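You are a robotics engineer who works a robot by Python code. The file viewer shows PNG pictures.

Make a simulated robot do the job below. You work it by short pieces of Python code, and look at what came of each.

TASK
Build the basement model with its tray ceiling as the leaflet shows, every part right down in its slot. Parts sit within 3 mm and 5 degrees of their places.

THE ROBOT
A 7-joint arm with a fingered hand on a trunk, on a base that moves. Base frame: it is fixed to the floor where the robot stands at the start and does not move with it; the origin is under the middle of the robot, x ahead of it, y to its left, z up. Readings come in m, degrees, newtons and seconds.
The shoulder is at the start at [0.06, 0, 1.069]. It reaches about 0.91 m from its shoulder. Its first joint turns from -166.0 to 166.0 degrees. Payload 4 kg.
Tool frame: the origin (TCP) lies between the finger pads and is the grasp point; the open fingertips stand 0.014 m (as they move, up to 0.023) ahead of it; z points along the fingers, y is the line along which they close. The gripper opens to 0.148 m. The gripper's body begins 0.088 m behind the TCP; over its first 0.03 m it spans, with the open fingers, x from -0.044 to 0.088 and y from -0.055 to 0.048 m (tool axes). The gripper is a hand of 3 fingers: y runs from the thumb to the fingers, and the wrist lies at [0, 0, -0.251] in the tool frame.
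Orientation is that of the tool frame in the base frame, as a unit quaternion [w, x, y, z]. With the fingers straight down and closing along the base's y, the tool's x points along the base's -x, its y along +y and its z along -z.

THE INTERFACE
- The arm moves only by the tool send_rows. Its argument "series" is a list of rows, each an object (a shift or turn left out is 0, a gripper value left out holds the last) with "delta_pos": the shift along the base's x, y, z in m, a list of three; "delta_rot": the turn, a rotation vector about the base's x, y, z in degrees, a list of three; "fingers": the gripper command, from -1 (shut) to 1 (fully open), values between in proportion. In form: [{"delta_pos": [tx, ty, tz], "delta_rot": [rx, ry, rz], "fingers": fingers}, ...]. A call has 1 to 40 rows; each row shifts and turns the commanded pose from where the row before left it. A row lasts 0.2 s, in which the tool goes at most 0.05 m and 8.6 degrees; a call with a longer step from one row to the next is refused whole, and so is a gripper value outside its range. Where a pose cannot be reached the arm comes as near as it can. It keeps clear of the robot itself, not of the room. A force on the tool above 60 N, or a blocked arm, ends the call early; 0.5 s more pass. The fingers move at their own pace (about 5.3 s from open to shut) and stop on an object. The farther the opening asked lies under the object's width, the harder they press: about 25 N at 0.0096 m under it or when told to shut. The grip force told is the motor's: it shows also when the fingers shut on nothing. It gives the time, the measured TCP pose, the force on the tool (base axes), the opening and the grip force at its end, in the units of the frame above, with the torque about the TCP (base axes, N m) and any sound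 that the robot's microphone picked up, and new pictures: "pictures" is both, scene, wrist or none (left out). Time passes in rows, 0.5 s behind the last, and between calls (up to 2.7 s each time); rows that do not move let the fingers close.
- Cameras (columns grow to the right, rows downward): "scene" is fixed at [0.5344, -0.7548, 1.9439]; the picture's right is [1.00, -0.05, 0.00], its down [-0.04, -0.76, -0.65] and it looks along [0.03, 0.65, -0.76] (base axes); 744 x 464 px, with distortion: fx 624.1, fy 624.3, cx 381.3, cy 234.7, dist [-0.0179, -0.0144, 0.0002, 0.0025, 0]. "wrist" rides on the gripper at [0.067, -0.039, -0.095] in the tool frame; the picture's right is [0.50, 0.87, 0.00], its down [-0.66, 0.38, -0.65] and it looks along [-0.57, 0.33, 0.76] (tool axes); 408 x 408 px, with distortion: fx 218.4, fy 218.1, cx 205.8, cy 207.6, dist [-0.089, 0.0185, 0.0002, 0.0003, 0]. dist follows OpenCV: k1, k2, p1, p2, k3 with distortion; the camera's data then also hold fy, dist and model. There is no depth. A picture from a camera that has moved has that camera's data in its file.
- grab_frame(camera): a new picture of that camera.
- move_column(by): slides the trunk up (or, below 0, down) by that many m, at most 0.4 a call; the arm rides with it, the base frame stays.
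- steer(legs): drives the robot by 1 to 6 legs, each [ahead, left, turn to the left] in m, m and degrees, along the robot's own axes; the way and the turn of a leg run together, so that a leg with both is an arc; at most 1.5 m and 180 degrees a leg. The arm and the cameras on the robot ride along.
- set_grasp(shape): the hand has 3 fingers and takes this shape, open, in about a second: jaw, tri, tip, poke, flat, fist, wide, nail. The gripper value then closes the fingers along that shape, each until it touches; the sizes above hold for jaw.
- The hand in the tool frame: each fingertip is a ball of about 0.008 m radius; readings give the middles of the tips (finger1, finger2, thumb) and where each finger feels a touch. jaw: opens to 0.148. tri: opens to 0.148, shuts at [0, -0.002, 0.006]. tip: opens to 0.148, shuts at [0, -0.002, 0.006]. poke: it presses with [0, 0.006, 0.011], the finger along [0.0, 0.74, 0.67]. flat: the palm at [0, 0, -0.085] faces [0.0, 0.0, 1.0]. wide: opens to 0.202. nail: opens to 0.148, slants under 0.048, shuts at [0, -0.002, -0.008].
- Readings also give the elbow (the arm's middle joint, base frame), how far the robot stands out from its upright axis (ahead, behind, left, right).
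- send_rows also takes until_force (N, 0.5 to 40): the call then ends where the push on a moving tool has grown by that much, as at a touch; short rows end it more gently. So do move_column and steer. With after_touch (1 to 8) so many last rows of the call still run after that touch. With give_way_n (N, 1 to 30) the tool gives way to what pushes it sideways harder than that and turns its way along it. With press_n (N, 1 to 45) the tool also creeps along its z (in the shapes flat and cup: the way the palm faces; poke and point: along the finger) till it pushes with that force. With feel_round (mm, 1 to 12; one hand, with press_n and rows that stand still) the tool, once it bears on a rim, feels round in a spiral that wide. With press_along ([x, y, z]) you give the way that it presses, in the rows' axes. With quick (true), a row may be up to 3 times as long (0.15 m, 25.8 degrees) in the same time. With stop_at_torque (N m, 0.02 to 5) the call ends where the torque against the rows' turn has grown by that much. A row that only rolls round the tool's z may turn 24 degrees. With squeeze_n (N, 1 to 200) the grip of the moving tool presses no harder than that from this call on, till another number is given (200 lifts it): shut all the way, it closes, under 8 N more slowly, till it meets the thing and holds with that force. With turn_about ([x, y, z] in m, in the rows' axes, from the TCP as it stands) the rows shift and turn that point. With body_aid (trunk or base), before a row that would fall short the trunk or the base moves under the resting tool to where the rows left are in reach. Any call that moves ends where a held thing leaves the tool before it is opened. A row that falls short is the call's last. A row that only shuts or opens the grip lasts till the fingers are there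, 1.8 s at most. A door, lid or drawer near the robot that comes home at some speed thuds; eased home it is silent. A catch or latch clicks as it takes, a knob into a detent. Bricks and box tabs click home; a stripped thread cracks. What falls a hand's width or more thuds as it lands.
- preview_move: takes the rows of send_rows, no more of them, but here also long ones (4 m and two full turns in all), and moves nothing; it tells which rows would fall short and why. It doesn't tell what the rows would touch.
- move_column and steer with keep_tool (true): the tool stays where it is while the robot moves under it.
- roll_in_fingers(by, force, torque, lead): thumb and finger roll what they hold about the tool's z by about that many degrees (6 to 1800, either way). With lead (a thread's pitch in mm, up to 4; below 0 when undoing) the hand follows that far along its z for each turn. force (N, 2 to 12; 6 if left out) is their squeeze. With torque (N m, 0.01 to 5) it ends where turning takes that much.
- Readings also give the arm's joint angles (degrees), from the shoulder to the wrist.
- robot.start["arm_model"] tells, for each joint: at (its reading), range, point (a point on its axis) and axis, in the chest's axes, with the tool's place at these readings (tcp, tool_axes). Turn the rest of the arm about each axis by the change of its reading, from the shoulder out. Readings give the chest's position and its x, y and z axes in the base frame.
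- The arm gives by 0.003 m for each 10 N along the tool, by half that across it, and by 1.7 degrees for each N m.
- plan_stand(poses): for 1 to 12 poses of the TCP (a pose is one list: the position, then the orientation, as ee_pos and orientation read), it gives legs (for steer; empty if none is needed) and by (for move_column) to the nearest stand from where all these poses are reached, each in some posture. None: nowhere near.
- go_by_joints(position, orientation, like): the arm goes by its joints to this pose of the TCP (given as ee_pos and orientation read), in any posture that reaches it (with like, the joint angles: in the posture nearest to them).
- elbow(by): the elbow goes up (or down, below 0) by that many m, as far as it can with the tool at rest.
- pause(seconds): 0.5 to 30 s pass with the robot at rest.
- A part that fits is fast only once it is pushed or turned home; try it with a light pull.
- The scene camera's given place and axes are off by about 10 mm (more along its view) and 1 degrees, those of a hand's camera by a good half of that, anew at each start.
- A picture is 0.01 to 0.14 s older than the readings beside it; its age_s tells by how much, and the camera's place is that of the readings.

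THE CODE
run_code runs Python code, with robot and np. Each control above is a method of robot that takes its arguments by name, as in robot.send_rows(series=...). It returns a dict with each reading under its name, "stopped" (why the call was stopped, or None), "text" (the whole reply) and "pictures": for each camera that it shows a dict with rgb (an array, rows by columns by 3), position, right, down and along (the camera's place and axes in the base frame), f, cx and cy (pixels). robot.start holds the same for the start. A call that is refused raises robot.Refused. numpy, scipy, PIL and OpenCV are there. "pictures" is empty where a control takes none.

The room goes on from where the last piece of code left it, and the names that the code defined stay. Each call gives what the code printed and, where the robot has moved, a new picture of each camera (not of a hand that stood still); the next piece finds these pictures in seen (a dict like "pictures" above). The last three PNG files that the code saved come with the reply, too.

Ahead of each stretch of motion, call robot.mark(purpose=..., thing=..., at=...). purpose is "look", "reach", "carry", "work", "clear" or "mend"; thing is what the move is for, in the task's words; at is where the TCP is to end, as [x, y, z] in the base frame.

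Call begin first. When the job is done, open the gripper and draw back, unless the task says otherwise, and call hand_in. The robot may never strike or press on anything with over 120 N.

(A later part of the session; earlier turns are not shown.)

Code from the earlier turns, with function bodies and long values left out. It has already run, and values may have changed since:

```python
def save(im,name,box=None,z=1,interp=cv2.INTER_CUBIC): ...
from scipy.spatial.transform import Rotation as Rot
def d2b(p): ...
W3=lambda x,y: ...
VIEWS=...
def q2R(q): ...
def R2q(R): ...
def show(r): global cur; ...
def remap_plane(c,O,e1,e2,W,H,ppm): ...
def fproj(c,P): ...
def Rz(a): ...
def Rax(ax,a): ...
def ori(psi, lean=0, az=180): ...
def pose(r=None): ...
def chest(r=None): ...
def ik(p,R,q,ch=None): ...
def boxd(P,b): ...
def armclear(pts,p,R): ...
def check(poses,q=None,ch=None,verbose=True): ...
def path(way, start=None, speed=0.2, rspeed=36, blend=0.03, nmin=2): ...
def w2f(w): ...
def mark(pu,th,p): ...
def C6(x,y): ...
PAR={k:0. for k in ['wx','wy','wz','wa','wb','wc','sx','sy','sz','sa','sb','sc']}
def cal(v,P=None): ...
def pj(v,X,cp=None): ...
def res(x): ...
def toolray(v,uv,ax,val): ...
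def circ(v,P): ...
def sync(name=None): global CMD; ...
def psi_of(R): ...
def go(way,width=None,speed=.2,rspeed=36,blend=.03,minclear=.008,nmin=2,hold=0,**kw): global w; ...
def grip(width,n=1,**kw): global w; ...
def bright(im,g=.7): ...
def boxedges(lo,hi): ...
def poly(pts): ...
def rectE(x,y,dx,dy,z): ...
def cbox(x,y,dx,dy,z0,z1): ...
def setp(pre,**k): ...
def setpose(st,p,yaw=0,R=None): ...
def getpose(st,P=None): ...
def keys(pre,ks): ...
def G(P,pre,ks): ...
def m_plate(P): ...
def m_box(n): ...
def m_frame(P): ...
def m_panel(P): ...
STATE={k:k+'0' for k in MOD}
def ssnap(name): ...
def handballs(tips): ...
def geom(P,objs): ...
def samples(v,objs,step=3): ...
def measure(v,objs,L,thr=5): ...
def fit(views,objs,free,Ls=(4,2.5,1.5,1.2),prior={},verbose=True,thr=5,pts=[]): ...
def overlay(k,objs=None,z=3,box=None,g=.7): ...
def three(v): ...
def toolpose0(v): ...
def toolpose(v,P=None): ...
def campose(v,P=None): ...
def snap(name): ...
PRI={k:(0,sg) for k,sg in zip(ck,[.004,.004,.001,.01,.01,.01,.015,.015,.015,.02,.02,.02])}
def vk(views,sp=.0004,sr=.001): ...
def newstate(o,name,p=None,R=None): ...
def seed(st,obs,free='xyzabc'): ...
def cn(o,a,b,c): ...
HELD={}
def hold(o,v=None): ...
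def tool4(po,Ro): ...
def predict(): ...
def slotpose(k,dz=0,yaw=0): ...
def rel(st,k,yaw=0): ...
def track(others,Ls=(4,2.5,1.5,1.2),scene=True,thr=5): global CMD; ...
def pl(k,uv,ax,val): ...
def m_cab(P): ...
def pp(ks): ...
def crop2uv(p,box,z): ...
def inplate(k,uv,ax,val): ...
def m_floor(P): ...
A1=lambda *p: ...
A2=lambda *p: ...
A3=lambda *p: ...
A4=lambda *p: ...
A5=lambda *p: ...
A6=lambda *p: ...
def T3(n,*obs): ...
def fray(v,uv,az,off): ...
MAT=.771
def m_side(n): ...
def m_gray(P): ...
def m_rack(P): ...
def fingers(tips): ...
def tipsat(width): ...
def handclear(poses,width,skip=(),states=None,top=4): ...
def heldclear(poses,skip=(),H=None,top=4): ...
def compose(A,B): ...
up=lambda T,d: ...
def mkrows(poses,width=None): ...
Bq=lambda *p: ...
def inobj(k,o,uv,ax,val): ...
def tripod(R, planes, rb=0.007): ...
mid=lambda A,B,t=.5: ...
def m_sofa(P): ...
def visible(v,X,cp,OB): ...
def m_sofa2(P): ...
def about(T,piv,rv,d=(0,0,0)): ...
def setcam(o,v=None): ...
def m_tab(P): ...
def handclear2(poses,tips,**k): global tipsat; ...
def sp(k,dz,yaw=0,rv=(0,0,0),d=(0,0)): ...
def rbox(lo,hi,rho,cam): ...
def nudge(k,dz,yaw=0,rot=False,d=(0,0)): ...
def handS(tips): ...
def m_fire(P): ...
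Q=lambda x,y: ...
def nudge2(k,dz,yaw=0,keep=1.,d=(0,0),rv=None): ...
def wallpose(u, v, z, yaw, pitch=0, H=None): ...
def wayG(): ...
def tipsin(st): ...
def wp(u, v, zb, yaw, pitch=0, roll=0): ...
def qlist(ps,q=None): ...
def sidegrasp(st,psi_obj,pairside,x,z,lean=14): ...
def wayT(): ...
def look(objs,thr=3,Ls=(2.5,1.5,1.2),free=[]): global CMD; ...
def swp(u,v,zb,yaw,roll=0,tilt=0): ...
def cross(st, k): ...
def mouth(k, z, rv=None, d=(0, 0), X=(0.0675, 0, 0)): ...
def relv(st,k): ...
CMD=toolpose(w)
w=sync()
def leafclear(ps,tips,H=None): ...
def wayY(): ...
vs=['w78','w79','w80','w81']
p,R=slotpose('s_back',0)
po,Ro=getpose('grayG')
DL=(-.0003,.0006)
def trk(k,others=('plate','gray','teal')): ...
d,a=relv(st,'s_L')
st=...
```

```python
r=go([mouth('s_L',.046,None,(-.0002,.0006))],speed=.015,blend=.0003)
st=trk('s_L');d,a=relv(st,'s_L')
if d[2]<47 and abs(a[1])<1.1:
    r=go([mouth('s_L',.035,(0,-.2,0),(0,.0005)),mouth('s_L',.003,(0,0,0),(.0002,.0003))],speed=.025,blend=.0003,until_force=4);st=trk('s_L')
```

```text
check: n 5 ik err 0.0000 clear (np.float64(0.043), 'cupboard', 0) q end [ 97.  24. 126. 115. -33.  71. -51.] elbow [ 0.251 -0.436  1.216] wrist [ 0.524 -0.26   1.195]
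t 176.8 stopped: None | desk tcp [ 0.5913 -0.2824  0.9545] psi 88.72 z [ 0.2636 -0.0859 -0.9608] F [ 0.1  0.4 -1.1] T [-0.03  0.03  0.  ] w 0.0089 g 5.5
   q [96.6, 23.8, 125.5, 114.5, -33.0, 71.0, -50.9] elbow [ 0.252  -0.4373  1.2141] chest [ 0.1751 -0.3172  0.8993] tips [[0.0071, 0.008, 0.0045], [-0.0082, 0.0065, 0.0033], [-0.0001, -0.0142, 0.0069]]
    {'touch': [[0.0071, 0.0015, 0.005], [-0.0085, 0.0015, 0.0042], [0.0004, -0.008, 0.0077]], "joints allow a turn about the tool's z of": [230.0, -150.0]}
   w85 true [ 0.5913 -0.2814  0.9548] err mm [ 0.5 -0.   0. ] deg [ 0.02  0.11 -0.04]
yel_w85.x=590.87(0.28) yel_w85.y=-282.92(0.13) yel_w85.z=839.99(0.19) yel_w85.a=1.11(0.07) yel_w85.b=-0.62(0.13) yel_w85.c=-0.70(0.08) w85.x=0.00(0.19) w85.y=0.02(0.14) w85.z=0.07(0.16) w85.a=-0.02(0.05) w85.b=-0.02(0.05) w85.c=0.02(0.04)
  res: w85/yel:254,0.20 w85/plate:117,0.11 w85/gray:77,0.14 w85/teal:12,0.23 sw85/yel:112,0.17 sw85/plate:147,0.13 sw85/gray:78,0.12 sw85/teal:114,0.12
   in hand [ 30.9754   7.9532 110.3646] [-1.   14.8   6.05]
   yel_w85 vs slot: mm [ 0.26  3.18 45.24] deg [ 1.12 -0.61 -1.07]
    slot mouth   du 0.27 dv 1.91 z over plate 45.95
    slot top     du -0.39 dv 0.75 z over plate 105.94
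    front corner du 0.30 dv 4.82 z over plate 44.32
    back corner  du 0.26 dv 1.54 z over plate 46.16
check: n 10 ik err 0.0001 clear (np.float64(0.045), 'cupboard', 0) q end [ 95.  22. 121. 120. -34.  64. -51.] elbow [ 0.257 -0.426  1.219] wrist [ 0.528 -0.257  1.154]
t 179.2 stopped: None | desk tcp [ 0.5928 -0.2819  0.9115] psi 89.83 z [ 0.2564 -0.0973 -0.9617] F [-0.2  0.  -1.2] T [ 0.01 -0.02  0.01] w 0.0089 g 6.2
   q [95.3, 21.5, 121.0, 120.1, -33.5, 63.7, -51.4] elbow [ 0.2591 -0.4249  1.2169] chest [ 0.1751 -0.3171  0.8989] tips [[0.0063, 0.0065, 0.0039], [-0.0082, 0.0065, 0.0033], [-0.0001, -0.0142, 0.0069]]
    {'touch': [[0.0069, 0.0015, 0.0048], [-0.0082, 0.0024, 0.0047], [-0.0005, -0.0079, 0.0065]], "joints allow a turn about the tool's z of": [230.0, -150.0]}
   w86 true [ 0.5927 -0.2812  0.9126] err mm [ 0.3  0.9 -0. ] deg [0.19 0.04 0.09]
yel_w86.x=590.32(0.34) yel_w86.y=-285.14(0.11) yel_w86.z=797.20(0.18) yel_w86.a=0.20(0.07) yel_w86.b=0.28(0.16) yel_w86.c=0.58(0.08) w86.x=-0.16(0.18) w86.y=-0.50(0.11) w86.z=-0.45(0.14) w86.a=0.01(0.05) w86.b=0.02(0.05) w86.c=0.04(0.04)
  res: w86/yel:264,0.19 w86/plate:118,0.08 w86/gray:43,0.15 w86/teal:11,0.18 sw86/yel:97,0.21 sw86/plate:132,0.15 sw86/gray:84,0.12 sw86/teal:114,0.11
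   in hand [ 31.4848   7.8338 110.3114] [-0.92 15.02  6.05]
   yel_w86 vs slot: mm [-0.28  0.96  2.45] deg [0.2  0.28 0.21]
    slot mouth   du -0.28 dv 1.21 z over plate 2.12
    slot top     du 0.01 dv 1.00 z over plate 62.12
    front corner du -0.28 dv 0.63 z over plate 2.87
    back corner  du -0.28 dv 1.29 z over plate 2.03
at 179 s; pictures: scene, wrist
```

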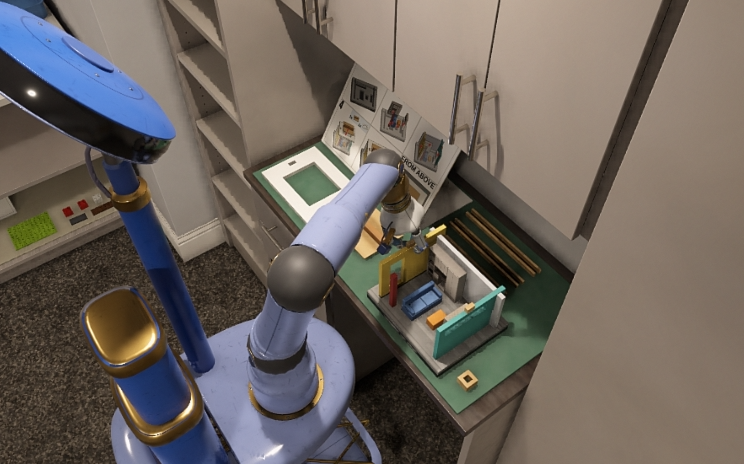

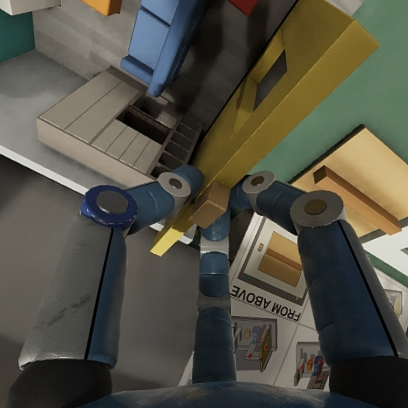

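```python
p,R=CMD
r=go([(p+[.0001,-.0009,-.0012],R),(p+[.0001,-.0009,-.006],R)],speed=.008,blend=.0002,until_force=3)
st=trk('s_L');d,a=relv(st,'s_L')
if d[2]<-2 and abs(a[1])<.7:
    p,R=CMD
    r=go([(p+[0,0,(-12.5-d[2])/1000],R)],speed=.012,blend=.0002,until_force=3.5);st=trk('s_L');tipsin(st)
```

```text
check: n 6 ik err 0.0000 clear (np.float64(0.063), 'cupboard', 0) q end [ 95.  21. 120. 121. -34.  62. -51.] elbow [ 0.258 -0.424  1.219] wrist [ 0.529 -0.259  1.147]
t 180.9 stopped: None | desk tcp [ 0.591  -0.2814  0.9068] psi 89.83 z [ 0.2564 -0.0973 -0.9617] F [-0.4  0.4 -1.2] T [-0.01 -0.03 -0.02] w 0.0089 g 6.2
   q [95.3, 21.6, 120.8, 121.2, -34.0, 62.7, -50.9] elbow [ 0.2553 -0.4306  1.2174] chest [ 0.1751 -0.3172  0.8988] tips [[0.0065, 0.0078, 0.004], [-0.0077, 0.0076, 0.0042], [-0.0001, -0.0142, 0.0069]]
    {'touch': [[0.0064, 0.0025, 0.0054], [-0.0072, 0.0013, 0.0047], [0.0, -0.0083, 0.0061]], "joints allow a turn about the tool's z of": [230.0, -150.0]}
   w87 true [ 0.591  -0.2814  0.9064] err mm [-1.7  1.1  0.3] deg [-0.03 -0.05  0.03]
yel_w87.x=589.93(0.29) yel_w87.y=-285.89(0.13) yel_w87.z=791.47(0.18) yel_w87.a=-0.06(0.07) yel_w87.b=-0.24(0.14) yel_w87.c=0.48(0.08) w87.x=0.17(0.17) w87.y=-0.85(0.11) w87.z=-0.16(0.14) w87.a=0.01(0.05) w87.b=0.01(0.05) w87.c=-0.01(0.04)
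  res: w87/yel:259,0.24 w87/plate:128,0.23 w87/gray:48,0.12 w87/teal:10,0.24 sw87/yel:80,0.15 sw87/plate:128,0.12 sw87/gray:84,0.11 sw87/teal:114,0.11
   in hand [ 30.5484   7.7273 110.4211] [-0.97 14.54  5.8 ]
   yel_w87 vs slot: mm [-0.68  0.21 -3.27] deg [-0.06 -0.24  0.11]
    slot mouth   du -0.68 dv 0.34 z over plate -2.99
    slot top     du -0.93 dv 0.40 z over plate 57.01
    front corner du -0.68 dv 0.05 z over plate -3.64
    back corner  du -0.68 dv 0.38 z over plate -2.91
check: n 6 ik err 0.0000 clear (np.float64(0.068), 'cupboard', 0) q end [ 95.  21. 120. 122. -34.  61. -51.] elbow [ 0.258 -0.423  1.22 ] wrist [ 0.527 -0.258  1.138]
t 182.7 stopped: stopped in row 6: the force on the tool changed by as much as was asked; the commanded pose now lies on the row's line, as far along as the tool got | desk tcp [ 0.5929 -0.2815  0.8982] psi 89.83 z [ 0.2564 -0.0973 -0.9617] F [ 0.4  0.6 -0.6] T [0.01 0.   0.  ] w 0.0087 g 6.2
   q [94.8, 21.2, 119.7, 121.9, -34.1, 61.4, -50.8] elbow [ 0.2586 -0.4231  1.2165] chest [ 0.1751 -0.3172  0.8988] tips [[0.0065, 0.0078, 0.004], [-0.0077, 0.0076, 0.0042], [-0.0001, -0.0142, 0.0069]]
    {'touch': [[0.0056, 0.0021, 0.0049], [-0.0067, 0.0013, 0.0053], [0.0005, -0.0081, 0.0056]], "joints allow a turn about the tool's z of": [240.0, -150.0], 'stopped in row 6': "the force on the tool changed by as much as was asked; the commanded pose now lies on the row's line, as far along as the tool got"}
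   w88 true [ 0.5925 -0.282   0.8997] err mm [1.4 0.3 2.7] deg [ 0.02 -0.02 -0.05]
yel_w88.x=590.49(0.26) yel_w88.y=-285.77(0.13) yel_w88.z=785.01(0.16) yel_w88.a=0.14(0.07) yel_w88.b=-0.09(0.12) yel_w88.c=0.38(0.08) w88.x=-0.62(0.18) w88.y=-0.38(0.10) w88.z=-0.11(0.13) w88.a=-0.02(0.04) w88.b=0.03(0.05) w88.c=0.02(0.04)
  res: w88/yel:252,0.23 w88/plate:125,0.18 w88/gray:54,0.16 w88/teal:8,0.36 sw88/yel:75,0.11 sw88/plate:131,0.15 sw88/gray:86,0.13 sw88/teal:113,0.11
   in hand [ 30.6715   7.9617 110.1675] [-1.08 14.67  6.01]
   yel_w88 vs slot: mm [-0.11  0.33 -9.74] deg [ 0.14 -0.09  0.01]
    slot mouth   du -0.11 dv 0.35 z over plate -9.63
    slot top     du -0.21 dv 0.20 z over plate 50.37
    front corner du -0.11 dv 0.31 z over plate -9.88
    back corner  du -0.11 dv 0.35 z over plate -9.60
   tips in part [[-3.6, 10.9, 108.3], [10.2, 10.9, 111.7], [3.4, -11.2, 109.4]]
at 183 s; pictures: scene, wrist
```

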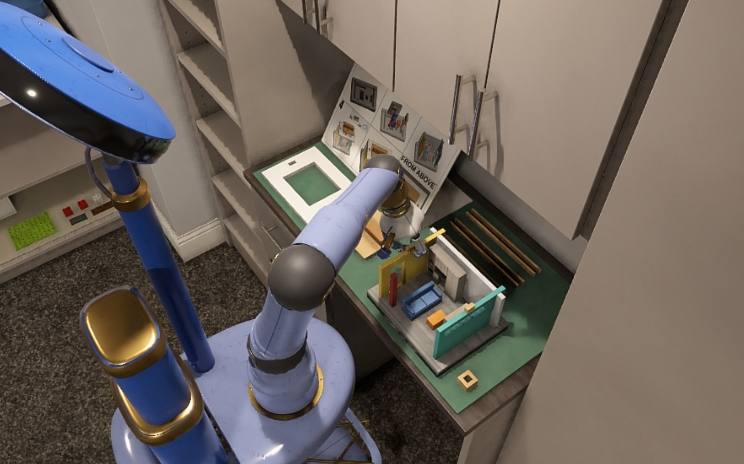

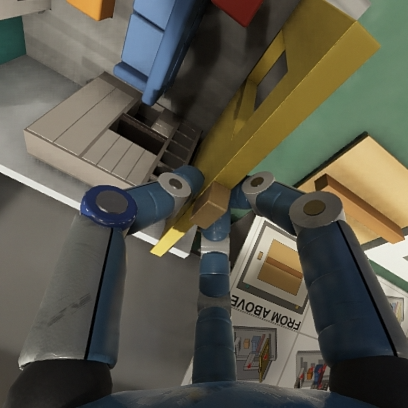

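```python
newstate('yel','yelF',*sp('s_L',-.0097,d=(-.0001,.0003)));HELD.clear()
pf,Rf=getpose('frame0');print(pf,np.degrees(PAR['frame0.c']))
def frameT(st='frame0'):
    pf,Rf=getpose(st);p=pf+Rf@[-.0137,0,0];p[2]=MAT+.0152;return p,ori(60+np.degrees(PAR[st+'.c']))
TF=frameT()
def wayF():
    p,R=CMD
    return [(p+[-.004,.001,.045],R),([.565,-.17,.94],mid(R,TF[1],.4)),([.557,.09,.86],TF[1]),up(TF,.04),up(TF,.018)]
ps=path(wayF(),speed=.2,blend=.02);c,e,q=check(ps);handclear(ps[:3],.03,top=3);handclear(ps[2:],.08,top=5);leafclear(ps,tipsat(.08))
if c>.015:
    mark('clear','yellow side wall',wayF()[0][0]);r=grip(.03,n=0)
    mark('reach','white ceiling frame',TF[0]);r=go(wayF(),width={2:.08},speed=.2,blend=.02)
    ssnap('s'+w['name'])
    save(overlay(w['name'],['frame','panel'],z=3,g=.8),'a.png')
    save(overlay('s'+w['name'],['gray','plate','teal','yel','post'],z=6,box=(355,210,525,385)),'b.png')
```

```text
[0.572  0.1133 0.7827] 1.504103188029927
check: n 14 ik err 0.0000 clear (np.float64(0.045), 'cupboard', 4) q end [ 99. -44. 133.  78.  32.  72. -29.] elbow [ 0.3   -0.073  1.125] wrist [0.558 0.113 1.055]
   hand clear mm [('yel', (1.2, 0, 23)), ('cab', (27.9, 0, 47)), ('gray', (32.5, 0, 44))]
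   hand clear mm [('frame', (11.8, 11, 71)), ('yel', (13.7, 0, 71)), ('mat', (19.2, 11)), ('gray', (60.6, 0, 47)), ('cab', (62.7, 0, 71))]
   leaflet clear mm [  70.4 9000. ]
t 184.2 stopped: None | desk tcp [ 0.5917 -0.2831  0.8989] psi 89.83 z [ 0.2564 -0.0973 -0.9617] F [ 0.4 -0.5  0. ] T [-0.01 -0.03 -0.01] w 0.0313 g 0.0
   q [95.0, 21.4, 119.8, 122.1, -34.3, 61.4, -50.7] elbow [ 0.2586 -0.4262  1.2182] chest [ 0.175  -0.3172  0.8989] tips [[0.0195, 0.0124, 0.0051], [-0.0196, 0.0119, 0.0055], [-0.0002, -0.023, 0.0059]]
    {'mean force': [-0.12, 0.4, 0.43], "joints allow a turn about the tool's z of": [240.0, -150.0]}
   w89 true [ 0.5917 -0.2829  0.8996]
check: n 14 ik err 0.0000 clear (np.float64(0.045), 'cupboard', 4) q end [ 99. -44. 133.  78.  32.  72. -29.] elbow [ 0.3   -0.073  1.125] wrist [0.558 0.113 1.055]
t 187.6 stopped: None | desk tcp [0.5617 0.1121 0.8042] psi 61.81 z [-0.0003 -0.0045 -1.    ] F [ 0.4  0.  -0.2] T [-0.02  0.    0.  ] w 0.0796 g 0.0
   q [95.8, -47.6, 124.6, 76.9, 38.8, 75.4, -33.4] elbow [ 0.2914 -0.0586  1.1101] chest [ 0.175  -0.3171  0.8988] tips [[0.0409, 0.0237, 0.0065], [-0.042, 0.0244, 0.0061], [0.0004, -0.0478, 0.0058]]
    {"joints allow a turn about the tool's z of": [220.0, -150.0]}
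   w90 true [0.5609 0.1128 0.8044] err mm [ 2.7 -0.1  0.2] deg [-0.26  0.08  0.39]
at 188 s; pictures: scene, wrist, a.png, b.png
```

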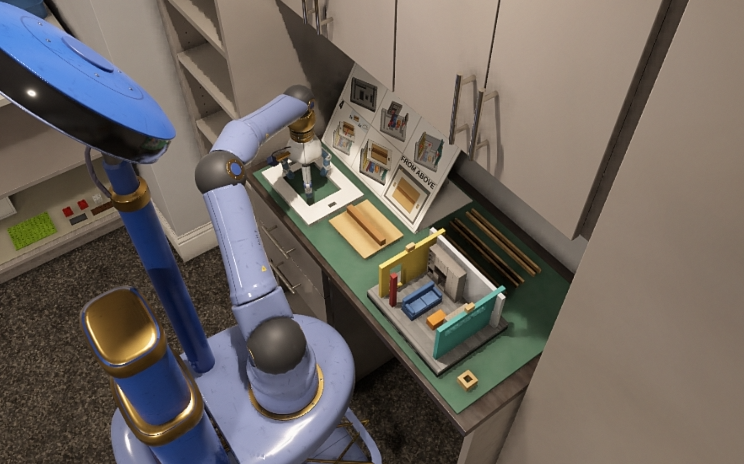

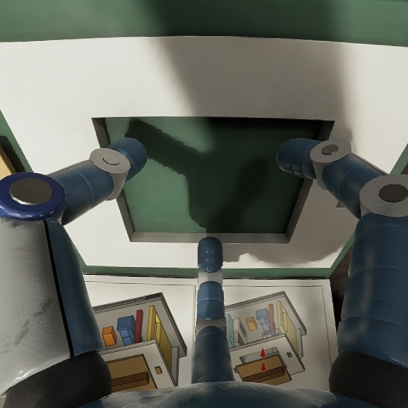

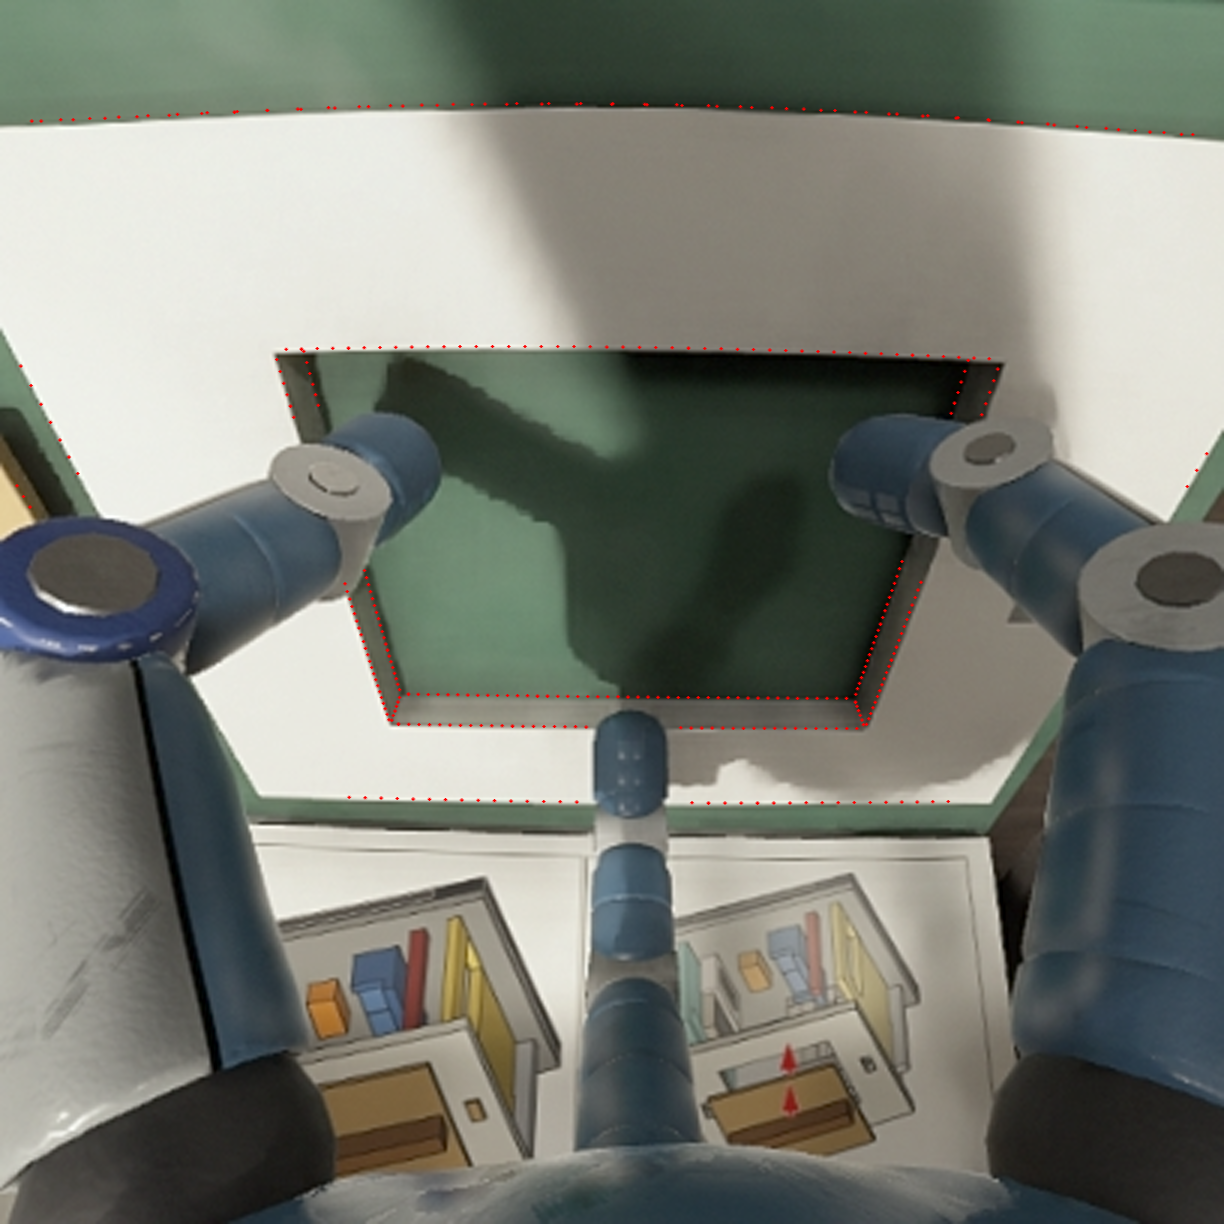

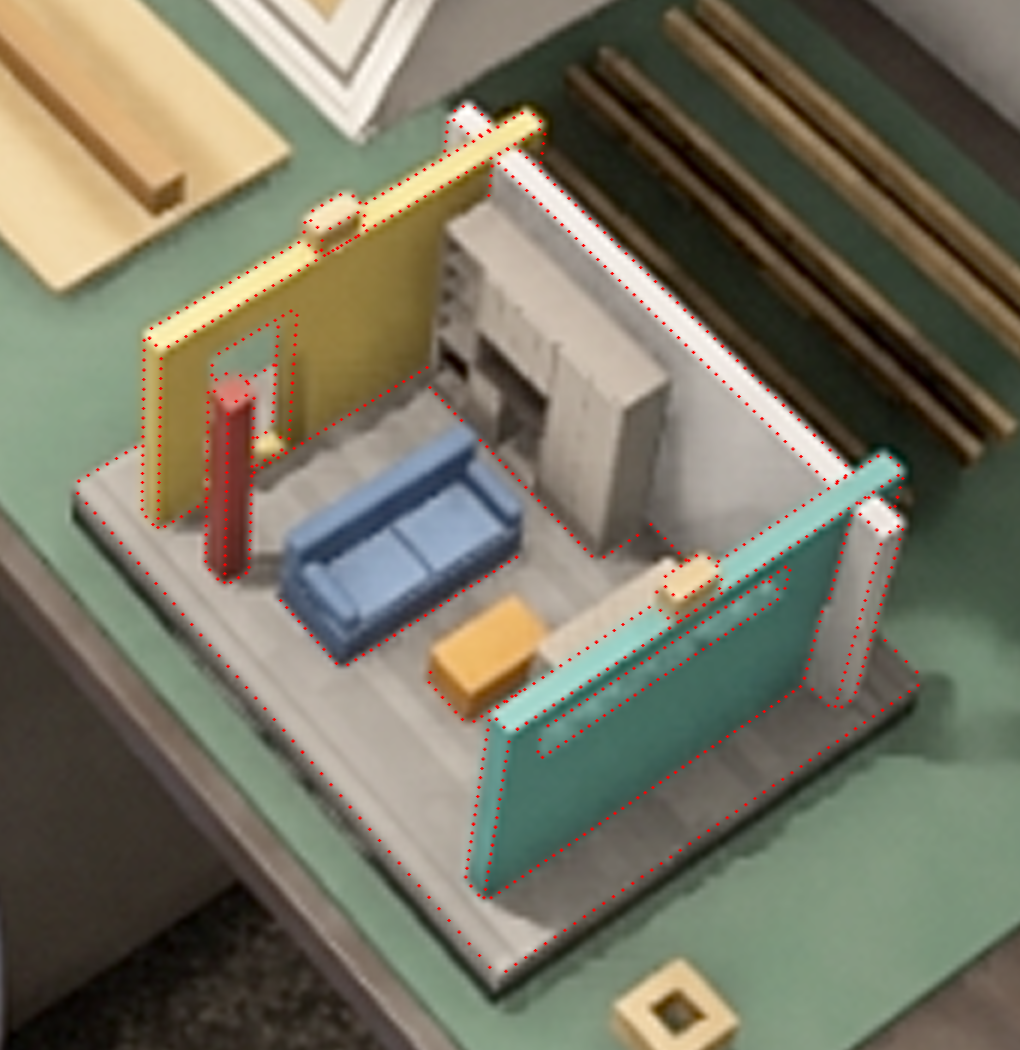

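```python
look(['frame','panel'],free=['frame.h'],Ls=(3,2,1.5,1.2))
fit(['s'+w['name']],['yel','post'],keys('yelF','xyzc'),Ls=(2,1.5,1.2),prior=PRI,thr=3);rel('yelF','s_L')
r=go([up(TF,.013),up(TF,.0005)],speed=.02,blend=.001,until_force=3)
look(['frame','panel'],Ls=(3,2,1.5,1.2));tipsin('frame0');print((CMD[0]-TF[0])*1000)
```

```text
frame.h=11.06(0.13) w90.x=-0.48(0.04) w90.y=-0.25(0.09) w90.z=-0.35(0.08) w90.a=0.01(0.05) w90.b=0.02(0.04) w90.c=-0.05(0.03)
  res: w90/frame:350,0.19 w90/panel:3,0.95 sw90/frame:91,0.10 sw90/panel:105,0.10
yelF.x=590.85(2.70) yelF.y=-284.71(3.31) yelF.z=783.55(5.49) yelF.c=0.58(0.26)
  res: sw90/yel:96,0.14 sw90/post:30,0.16
   yelF vs slot: mm [  0.25   1.39 -11.2 ] deg [0.   0.   0.21]
check: n 6 ik err 0.0000 clear (np.float64(0.104), 'panelL', 0) q end [ 95. -48. 125.  79.  40.  73. -34.] elbow [ 0.288 -0.055  1.107] wrist [0.558 0.113 1.037]
t 189.1 stopped: None | desk tcp [0.5552 0.1127 0.7865] psi 61.36 z [ 0.0038  0.0024 -1.    ] F [-0.4 -0.  -0.7] T [ 0.01 -0.01 -0.01] w 0.0796 g 0.0
   q [94.7, -48.1, 124.8, 79.7, 39.8, 72.3, -33.6] elbow [ 0.2855 -0.0564  1.1074] chest [ 0.175  -0.317   0.8988] tips [[0.0409, 0.0237, 0.0065], [-0.042, 0.0244, 0.0061], [0.0004, -0.0478, 0.0058]]
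    {"joints allow a turn about the tool's z of": [220.0, -150.0]}
   w91 true [0.556  0.1134 0.7875] err mm [-2.2  0.5  0.8] deg [ 0.18 -0.29 -0.14]
w91.x=-0.02(0.05) w91.y=-0.22(0.08) w91.z=-0.57(0.09) w91.a=0.04(0.05) w91.b=0.03(0.05) w91.c=-0.01(0.04)
  res: w91/frame:266,0.17 sw91/frame:81,0.09 sw91/panel:105,0.10
   tips in part [[-39.4, 41.4, -2.2], [32.6, 0.4, -1.7], [-40.3, -40.7, -1.8]]
[-2.2661  0.3253  0.6996]
at 189 s; pictures: scene, wrist
```

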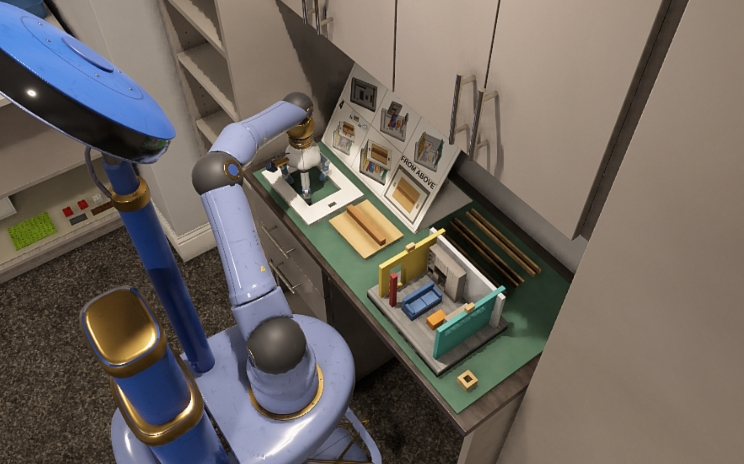

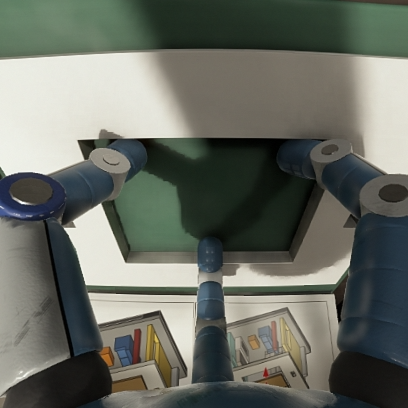

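```python
r=show(robot.send_rows(series=[{'delta_pos':d2b(np.array([.0014,-.0002,-.0008])).tolist()},{'fingers':w2f(.099)},{},{}]));w=sync()
st='frame_'+w['name'];newstate('frame',st);w['st']['frame']=st
look(['frame','panel'],Ls=(5,3,2,1.5,1.2),free=keys(st,'xyc'));tipsin(st)
t=np.array(r['fingertips']);print(np.hypot(t[:,0],t[:,1]))
save(overlay(w['name'],['frame'],z=3,g=.8),'a.png')
```

```text
t 191.2 stopped: None | desk tcp [0.5568 0.1134 0.7856] psi 61.47 z [ 0.0092  0.0038 -0.9999] F [1.8 1.1 2.1] T [ 0.03 -0.08  0.07] w 0.0975 g 0.0
   q [94.8, -48.2, 124.8, 79.6, 39.8, 72.2, -33.8] elbow [ 0.2858 -0.0534  1.1084] chest [ 0.175  -0.3171  0.8988] tips [[0.0489, 0.0287, 0.0059], [-0.047, 0.0272, 0.0071], [-0.0001, -0.0558, 0.0063]]
    {'mean force': [0.96, 1.23, 1.34], 'touch': [[0.057, 0.0266, 0.0047], [-0.0554, 0.032, 0.0039], [0.0052, -0.0636, 0.005]], "joints allow a turn about the tool's z of": [220.0, -150.0]}
frame_w92.x=571.67(0.29) frame_w92.y=113.27(0.25) frame_w92.c=1.58(0.09) w92.x=0.15(0.29) w92.y=-0.30(0.25) w92.z=-0.13(0.09) w92.a=0.00(0.05) w92.b=-0.01(0.05) w92.c=0.00(0.06)
  res: w92/frame:275,0.16 sw92/frame:81,0.10 sw92/panel:105,0.10
   tips in part [[-42.1, 50.0, -1.9], [40.1, 0.6, -2.6], [-42.0, -47.7, -2.6]]
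[0.0567 0.0543 0.0558]
at 191 s; pictures: scene, wrist, a.png
```

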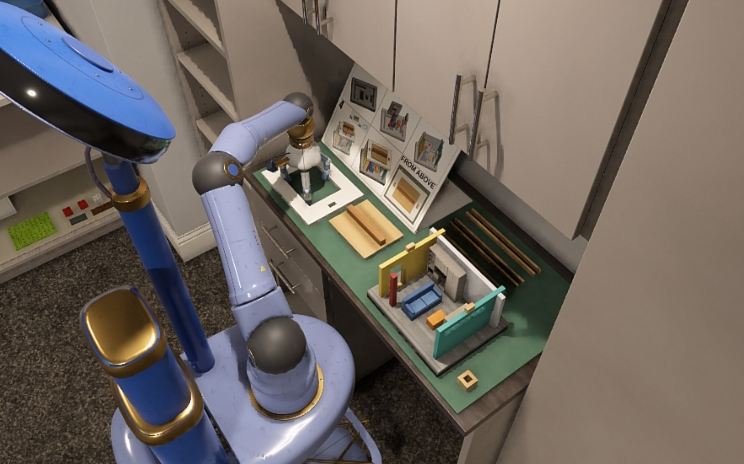

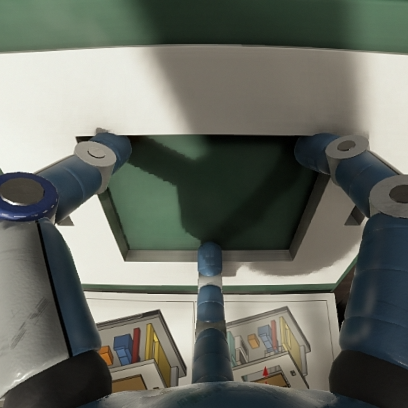

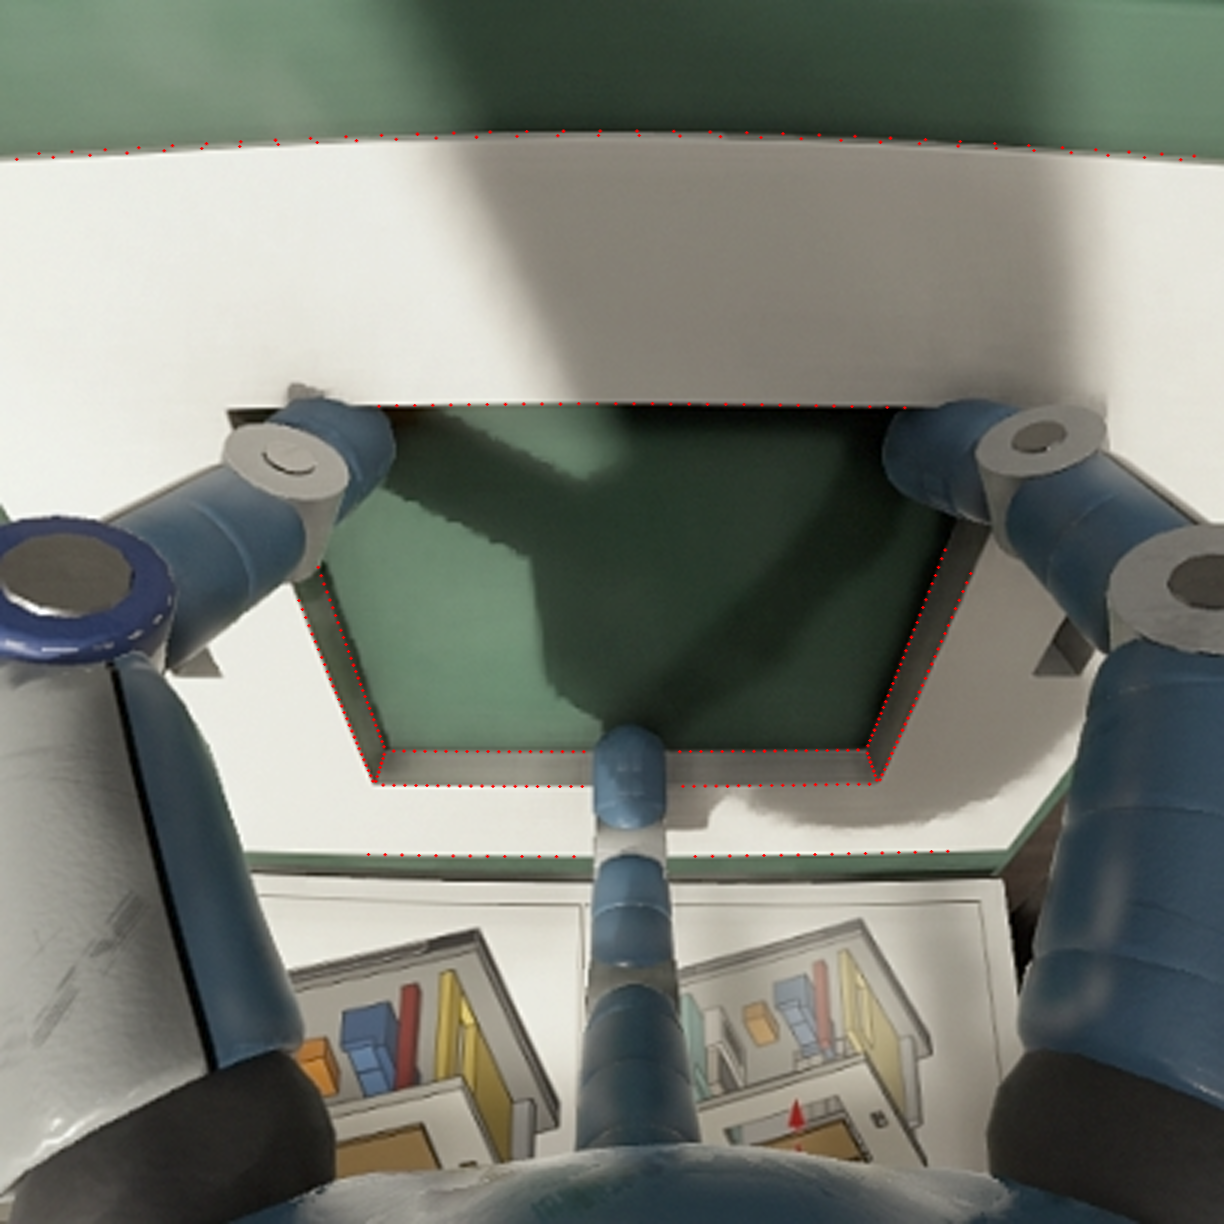

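```python
r=grip(.103,n=2);t=np.array(r['fingertips']);print(np.hypot(t[:,0],t[:,1]))
hold('frame')
def topp(dz=0,rv=(0,0,0),d=(0,0)):
    # frame pose (origin on its top face) over the tabs
    a=getpose(STATE['yel']);b=getpose(STATE['teal']);A=a[0]+a[1]@[PAR['side.tx'],0,.12];B_=b[0]+b[1]@[PAR['side.tx'],0,.12]
    c=(A+B_)/2;c[2]=.905;yaw=np.degrees(np.arctan2(-(A-B_)[0],(A-B_)[1]));R=Rot.from_rotvec(np.radians(rv)).as_matrix()@Rz(yaw)
    return c+[d[0],d[1],dz]+R@[0,0,PAR['frame.h']],R
setpose('yelF',sp('s_L',-.0097,d=(-.0001,.0003))[0],R=slotpose('s_L')[1])
mark('carry','white ceiling frame',tool4(*topp())[0])
r=go([up(CMD,.012)],speed=.025,blend=.001,hold=3)
st=track(['panel'],Ls=(8,5,3,2,1.5,1.2));tipsin(st)
save(overlay(w['name'],['frame'],z=3,g=.8),'a.png')
```

```text
t 194.5 stopped: None | desk tcp [0.5567 0.1132 0.786 ] psi 61.47 z [ 0.0103  0.0055 -0.9999] F [ 0.8 -0.2  3.7] T [ 0.07 -0.22  0.07] w 0.1003 g 0.0
   q [94.7, -48.1, 124.8, 79.8, 39.8, 72.0, -33.8] elbow [ 0.2856 -0.0565  1.1071] chest [ 0.175  -0.3172  0.8988] tips [[0.0505, 0.0299, 0.0057], [-0.047, 0.0272, 0.0071], [0.0, -0.0592, 0.0061]]
    {'mean force': [1.03, 1.0, 1.98], 'touch': [[0.0584, 0.0272, 0.0045], [-0.0549, 0.0319, 0.0052], [0.0054, -0.0659, 0.0064]], "joints allow a turn about the tool's z of": [220.0, -150.0]}
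   w93 true [0.5576 0.1135 0.787 ]
[0.0587 0.0543 0.0592]
   in hand [-12.4551   6.4164   4.4187] [30.04  0.37 -0.55]
check: n 7 ik err 0.0000 clear (np.float64(0.104), 'panelL', 0) q end [ 95. -47. 124.  79.  39.  73. -33.] elbow [ 0.285 -0.058  1.112] wrist [0.555 0.112 1.05 ]
t 196.0 stopped: None | desk tcp [0.5582 0.1132 0.7983] psi 61.47 z [ 0.002   0.0034 -1.    ] F [-0.4  0.5 -2. ] T [0.01 0.04 0.  ] w 0.1009 g 0.1
   q [95.0, -47.7, 124.4, 78.4, 39.4, 73.9, -33.3] elbow [ 0.2893 -0.0597  1.1088] chest [ 0.1751 -0.317   0.8988] tips [[0.0513, 0.0297, 0.0059], [-0.0465, 0.0284, 0.0061], [0.0006, -0.0613, 0.0057]]
    {'mean force': [-0.11, 0.2, -1.58], 'touch': [[0.059, 0.0278, 0.004], [-0.0535, 0.0304, 0.008], [0.0055, -0.0683, 0.0042]], "joints allow a turn about the tool's z of": [220.0, -150.0]}
   w94 true [0.5583 0.1135 0.7981] err mm [ 0.6  0.  -0.9] deg [-0.16  0.45 -0.1 ]
frame_w94.x=570.78(0.30) frame_w94.y=112.78(0.30) frame_w94.z=791.39(0.34) frame_w94.a=-0.64(0.10) frame_w94.b=2.03(0.09) frame_w94.c=0.97(0.08) w94.x=-0.16(0.30) w94.y=-0.29(0.31) w94.z=-0.31(0.34) w94.a=0.00(0.06) w94.b=-0.00(0.06) w94.c=0.00(0.06)
  res: w94/frame:288,0.18 sw94/frame:83,0.06 sw94/panel:101,0.10
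   in hand [-11.3556   5.628    6.4048] [29.54  1.53 -1.73]
   tips in part [[-42.7, 51.8, -0.4], [41.8, 2.5, 1.9], [-43.4, -52.3, -1.6]]
at 196 s; pictures: scene, wrist, a.png
```

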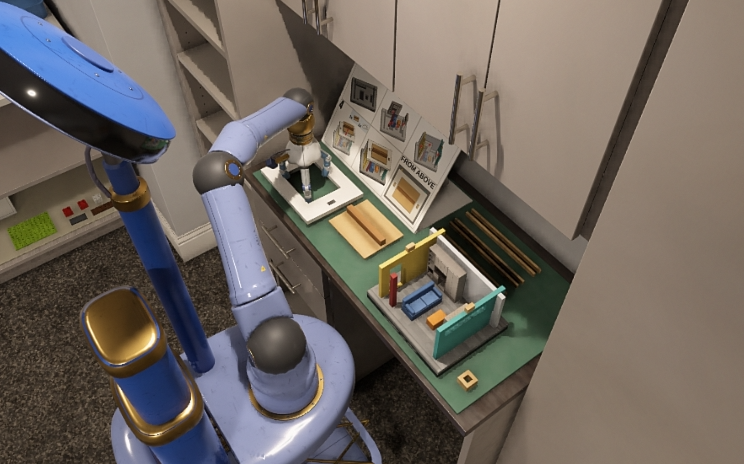

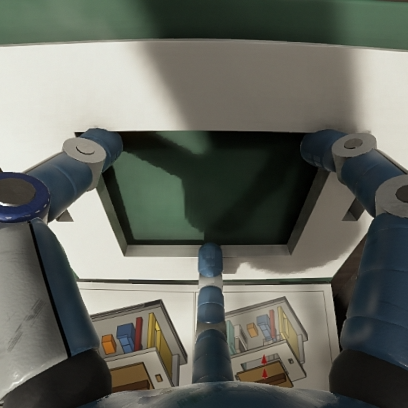

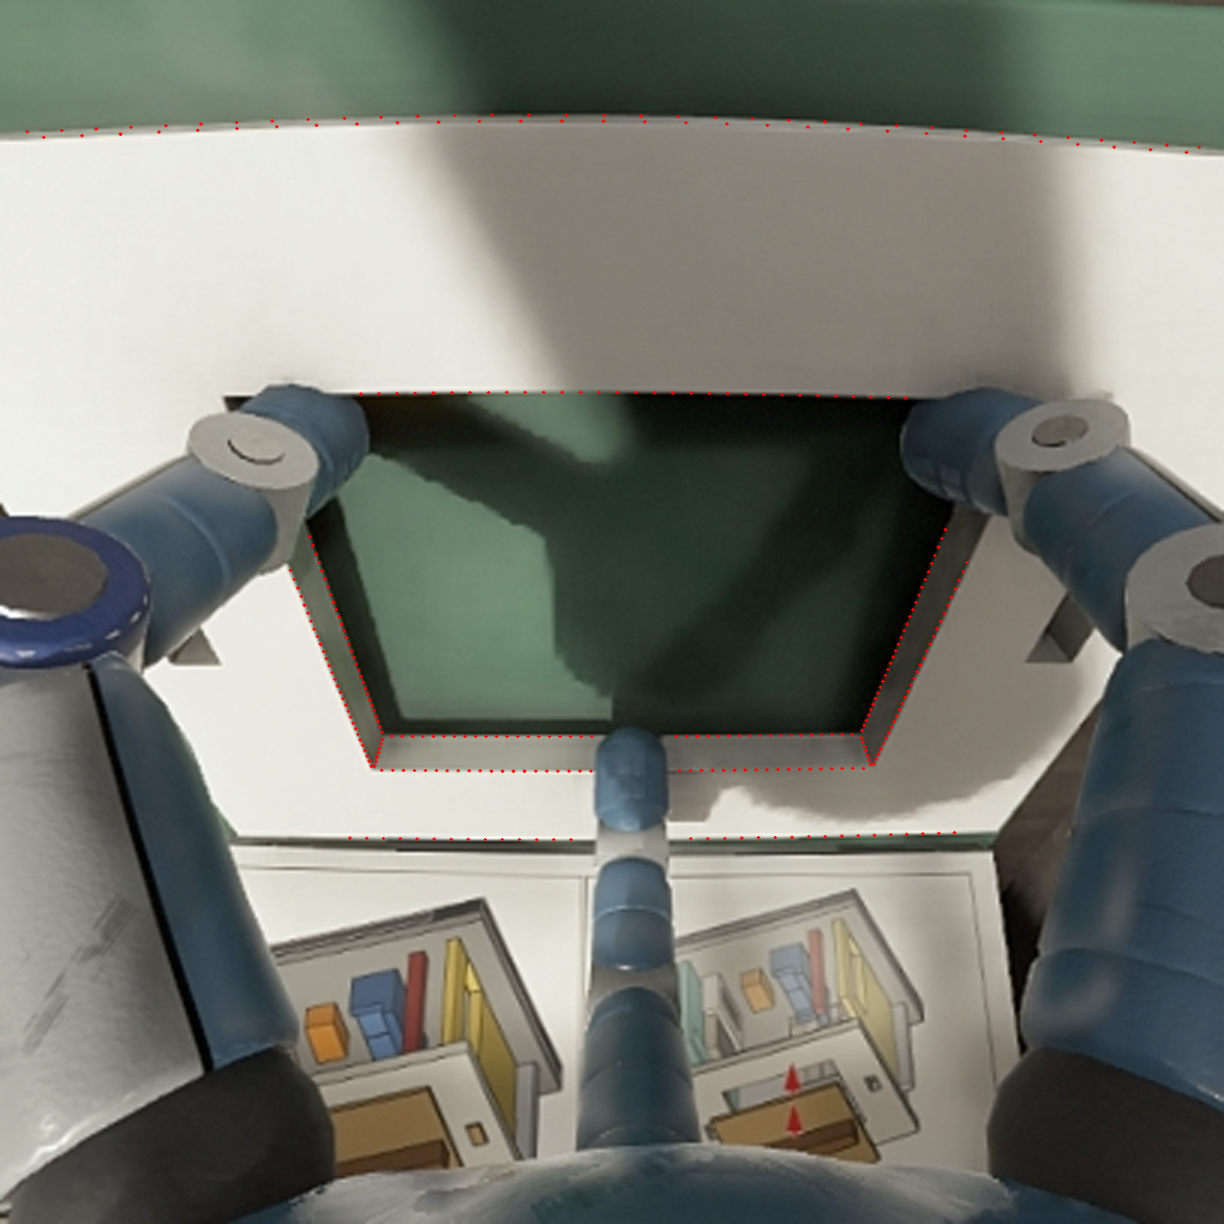

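```python
r=show(robot.pause(seconds=1.5));w=sync()
st=track(['panel'],Ls=(8,5,3,2,1.5,1.2));tipsin(st)
save(bright(w['rgb'],.7),'a.png',box=(160,210,260,310),z=8)
```

```text
t 197.5 stopped: None | desk tcp [0.5582 0.1132 0.7983] psi 61.47 z [ 0.002   0.0034 -1.    ] F [-1.1  0.2 -1.7] T [-0.01  0.02  0.01] w 0.1012 g 0.0
   q [95.0, -47.7, 124.4, 78.4, 39.4, 73.9, -33.3] elbow [ 0.2893 -0.0597  1.1088] chest [ 0.1751 -0.317   0.8988] tips [[0.0522, 0.0303, 0.0062], [-0.0465, 0.0284, 0.0061], [0.0006, -0.0613, 0.0057]]
    {'mean force': [0.03, -0.07, -1.66], 'touch': [[0.0583, 0.0282, 0.0059], [-0.0539, 0.0312, 0.0083], [0.0048, -0.0684, 0.0057]]}
frame_w95.x=570.80(0.30) frame_w95.y=112.89(0.30) frame_w95.z=791.33(0.34) frame_w95.a=-0.68(0.10) frame_w95.b=1.96(0.09) frame_w95.c=1.02(0.08) w95.x=-0.16(0.30) w95.y=-0.31(0.31) w95.z=-0.32(0.34) w95.a=0.01(0.06) w95.b=0.00(0.06) w95.c=0.00(0.06)
  res: w95/frame:287,0.18 sw95/frame:83,0.07 sw95/panel:102,0.09
   in hand [-11.311    5.7404   6.4626] [29.59  1.44 -1.73]
   tips in part [[-43.1, 52.7, -0.6], [41.7, 2.3, 1.9], [-43.4, -52.4, -1.6]]
at 198 s; pictures: scene, wrist, a.png
```

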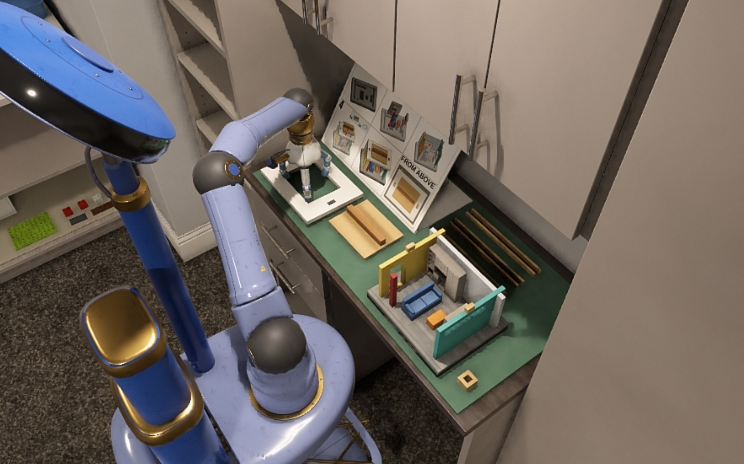

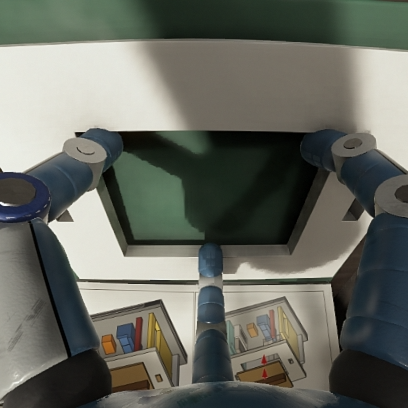

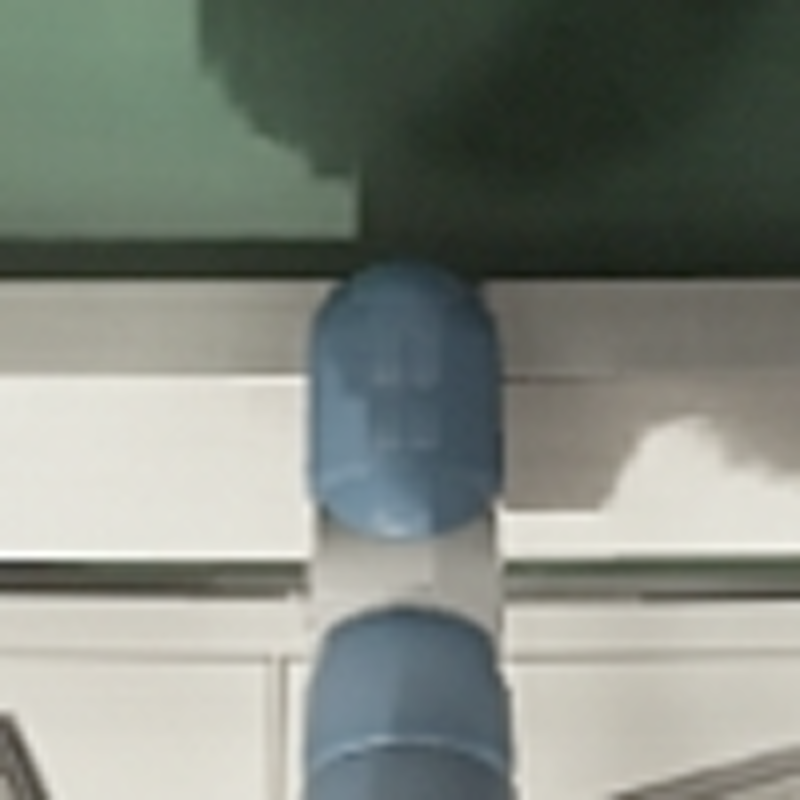

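```python
def lat(r):
    t=np.array(r['fingertips']);print('   radial/lateral mm',[(round(float(x@Rz(a)[:,0])*1000,1),round(float(x@Rz(a)[:,1])*1000,1)) for x,a in zip(t,(30,150,270))])
r=grip(.109,n=4);lat(r)
st=track(['panel'],Ls=(8,5,3,2,1.5,1.2));tipsin(st)
save(overlay(w['name'],['frame'],z=3,g=.8),'a.png')
```

```text
t 204.6 stopped: None | desk tcp [0.5571 0.1124 0.7975] psi 61.47 z [ 0.002   0.0034 -1.    ] F [-0.4  0.4 -2. ] T [-0.01  0.03 -0.03] w 0.1039 g 0.0
   q [94.9, -47.6, 124.3, 78.6, 39.4, 73.8, -33.4] elbow [ 0.2893 -0.0597  1.1088] chest [ 0.1751 -0.317   0.8988] tips [[0.0541, 0.0323, 0.0063], [-0.0455, 0.027, 0.0059], [-0.0001, -0.0637, 0.006]]
    {'mean force': [-0.08, -0.03, -1.42], 'touch': [[0.0617, 0.0312, 0.0073], [-0.0532, 0.0299, 0.0094], [0.0047, -0.0704, 0.0053]], "joints allow a turn about the tool's z of": [220.0, -150.0]}
   w96 true [0.5578 0.113  0.7979]
   radial/lateral mm [(63.0, 0.9), (52.9, -0.6), (63.7, -0.1)]
frame_w96.x=568.59(0.30) frame_w96.y=112.58(0.30) frame_w96.z=790.97(0.34) frame_w96.a=-1.00(0.11) frame_w96.b=1.85(0.09) frame_w96.c=1.00(0.09) w96.x=-0.15(0.29) w96.y=-0.19(0.31) w96.z=-0.22(0.33) w96.a=0.00(0.06) w96.b=0.00(0.06) w96.c=-0.00(0.06)
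  res: w96/frame:290,0.21 sw96/frame:84,0.07 sw96/panel:102,0.09
   in hand [-9.724   4.9691  6.7064] [29.55  1.23 -1.98]
   tips in part [[-42.1, 55.2, -0.0], [41.9, 1.5, 2.3], [-42.2, -55.0, -1.9]]
at 205 s; pictures: scene, wrist, a.png
```

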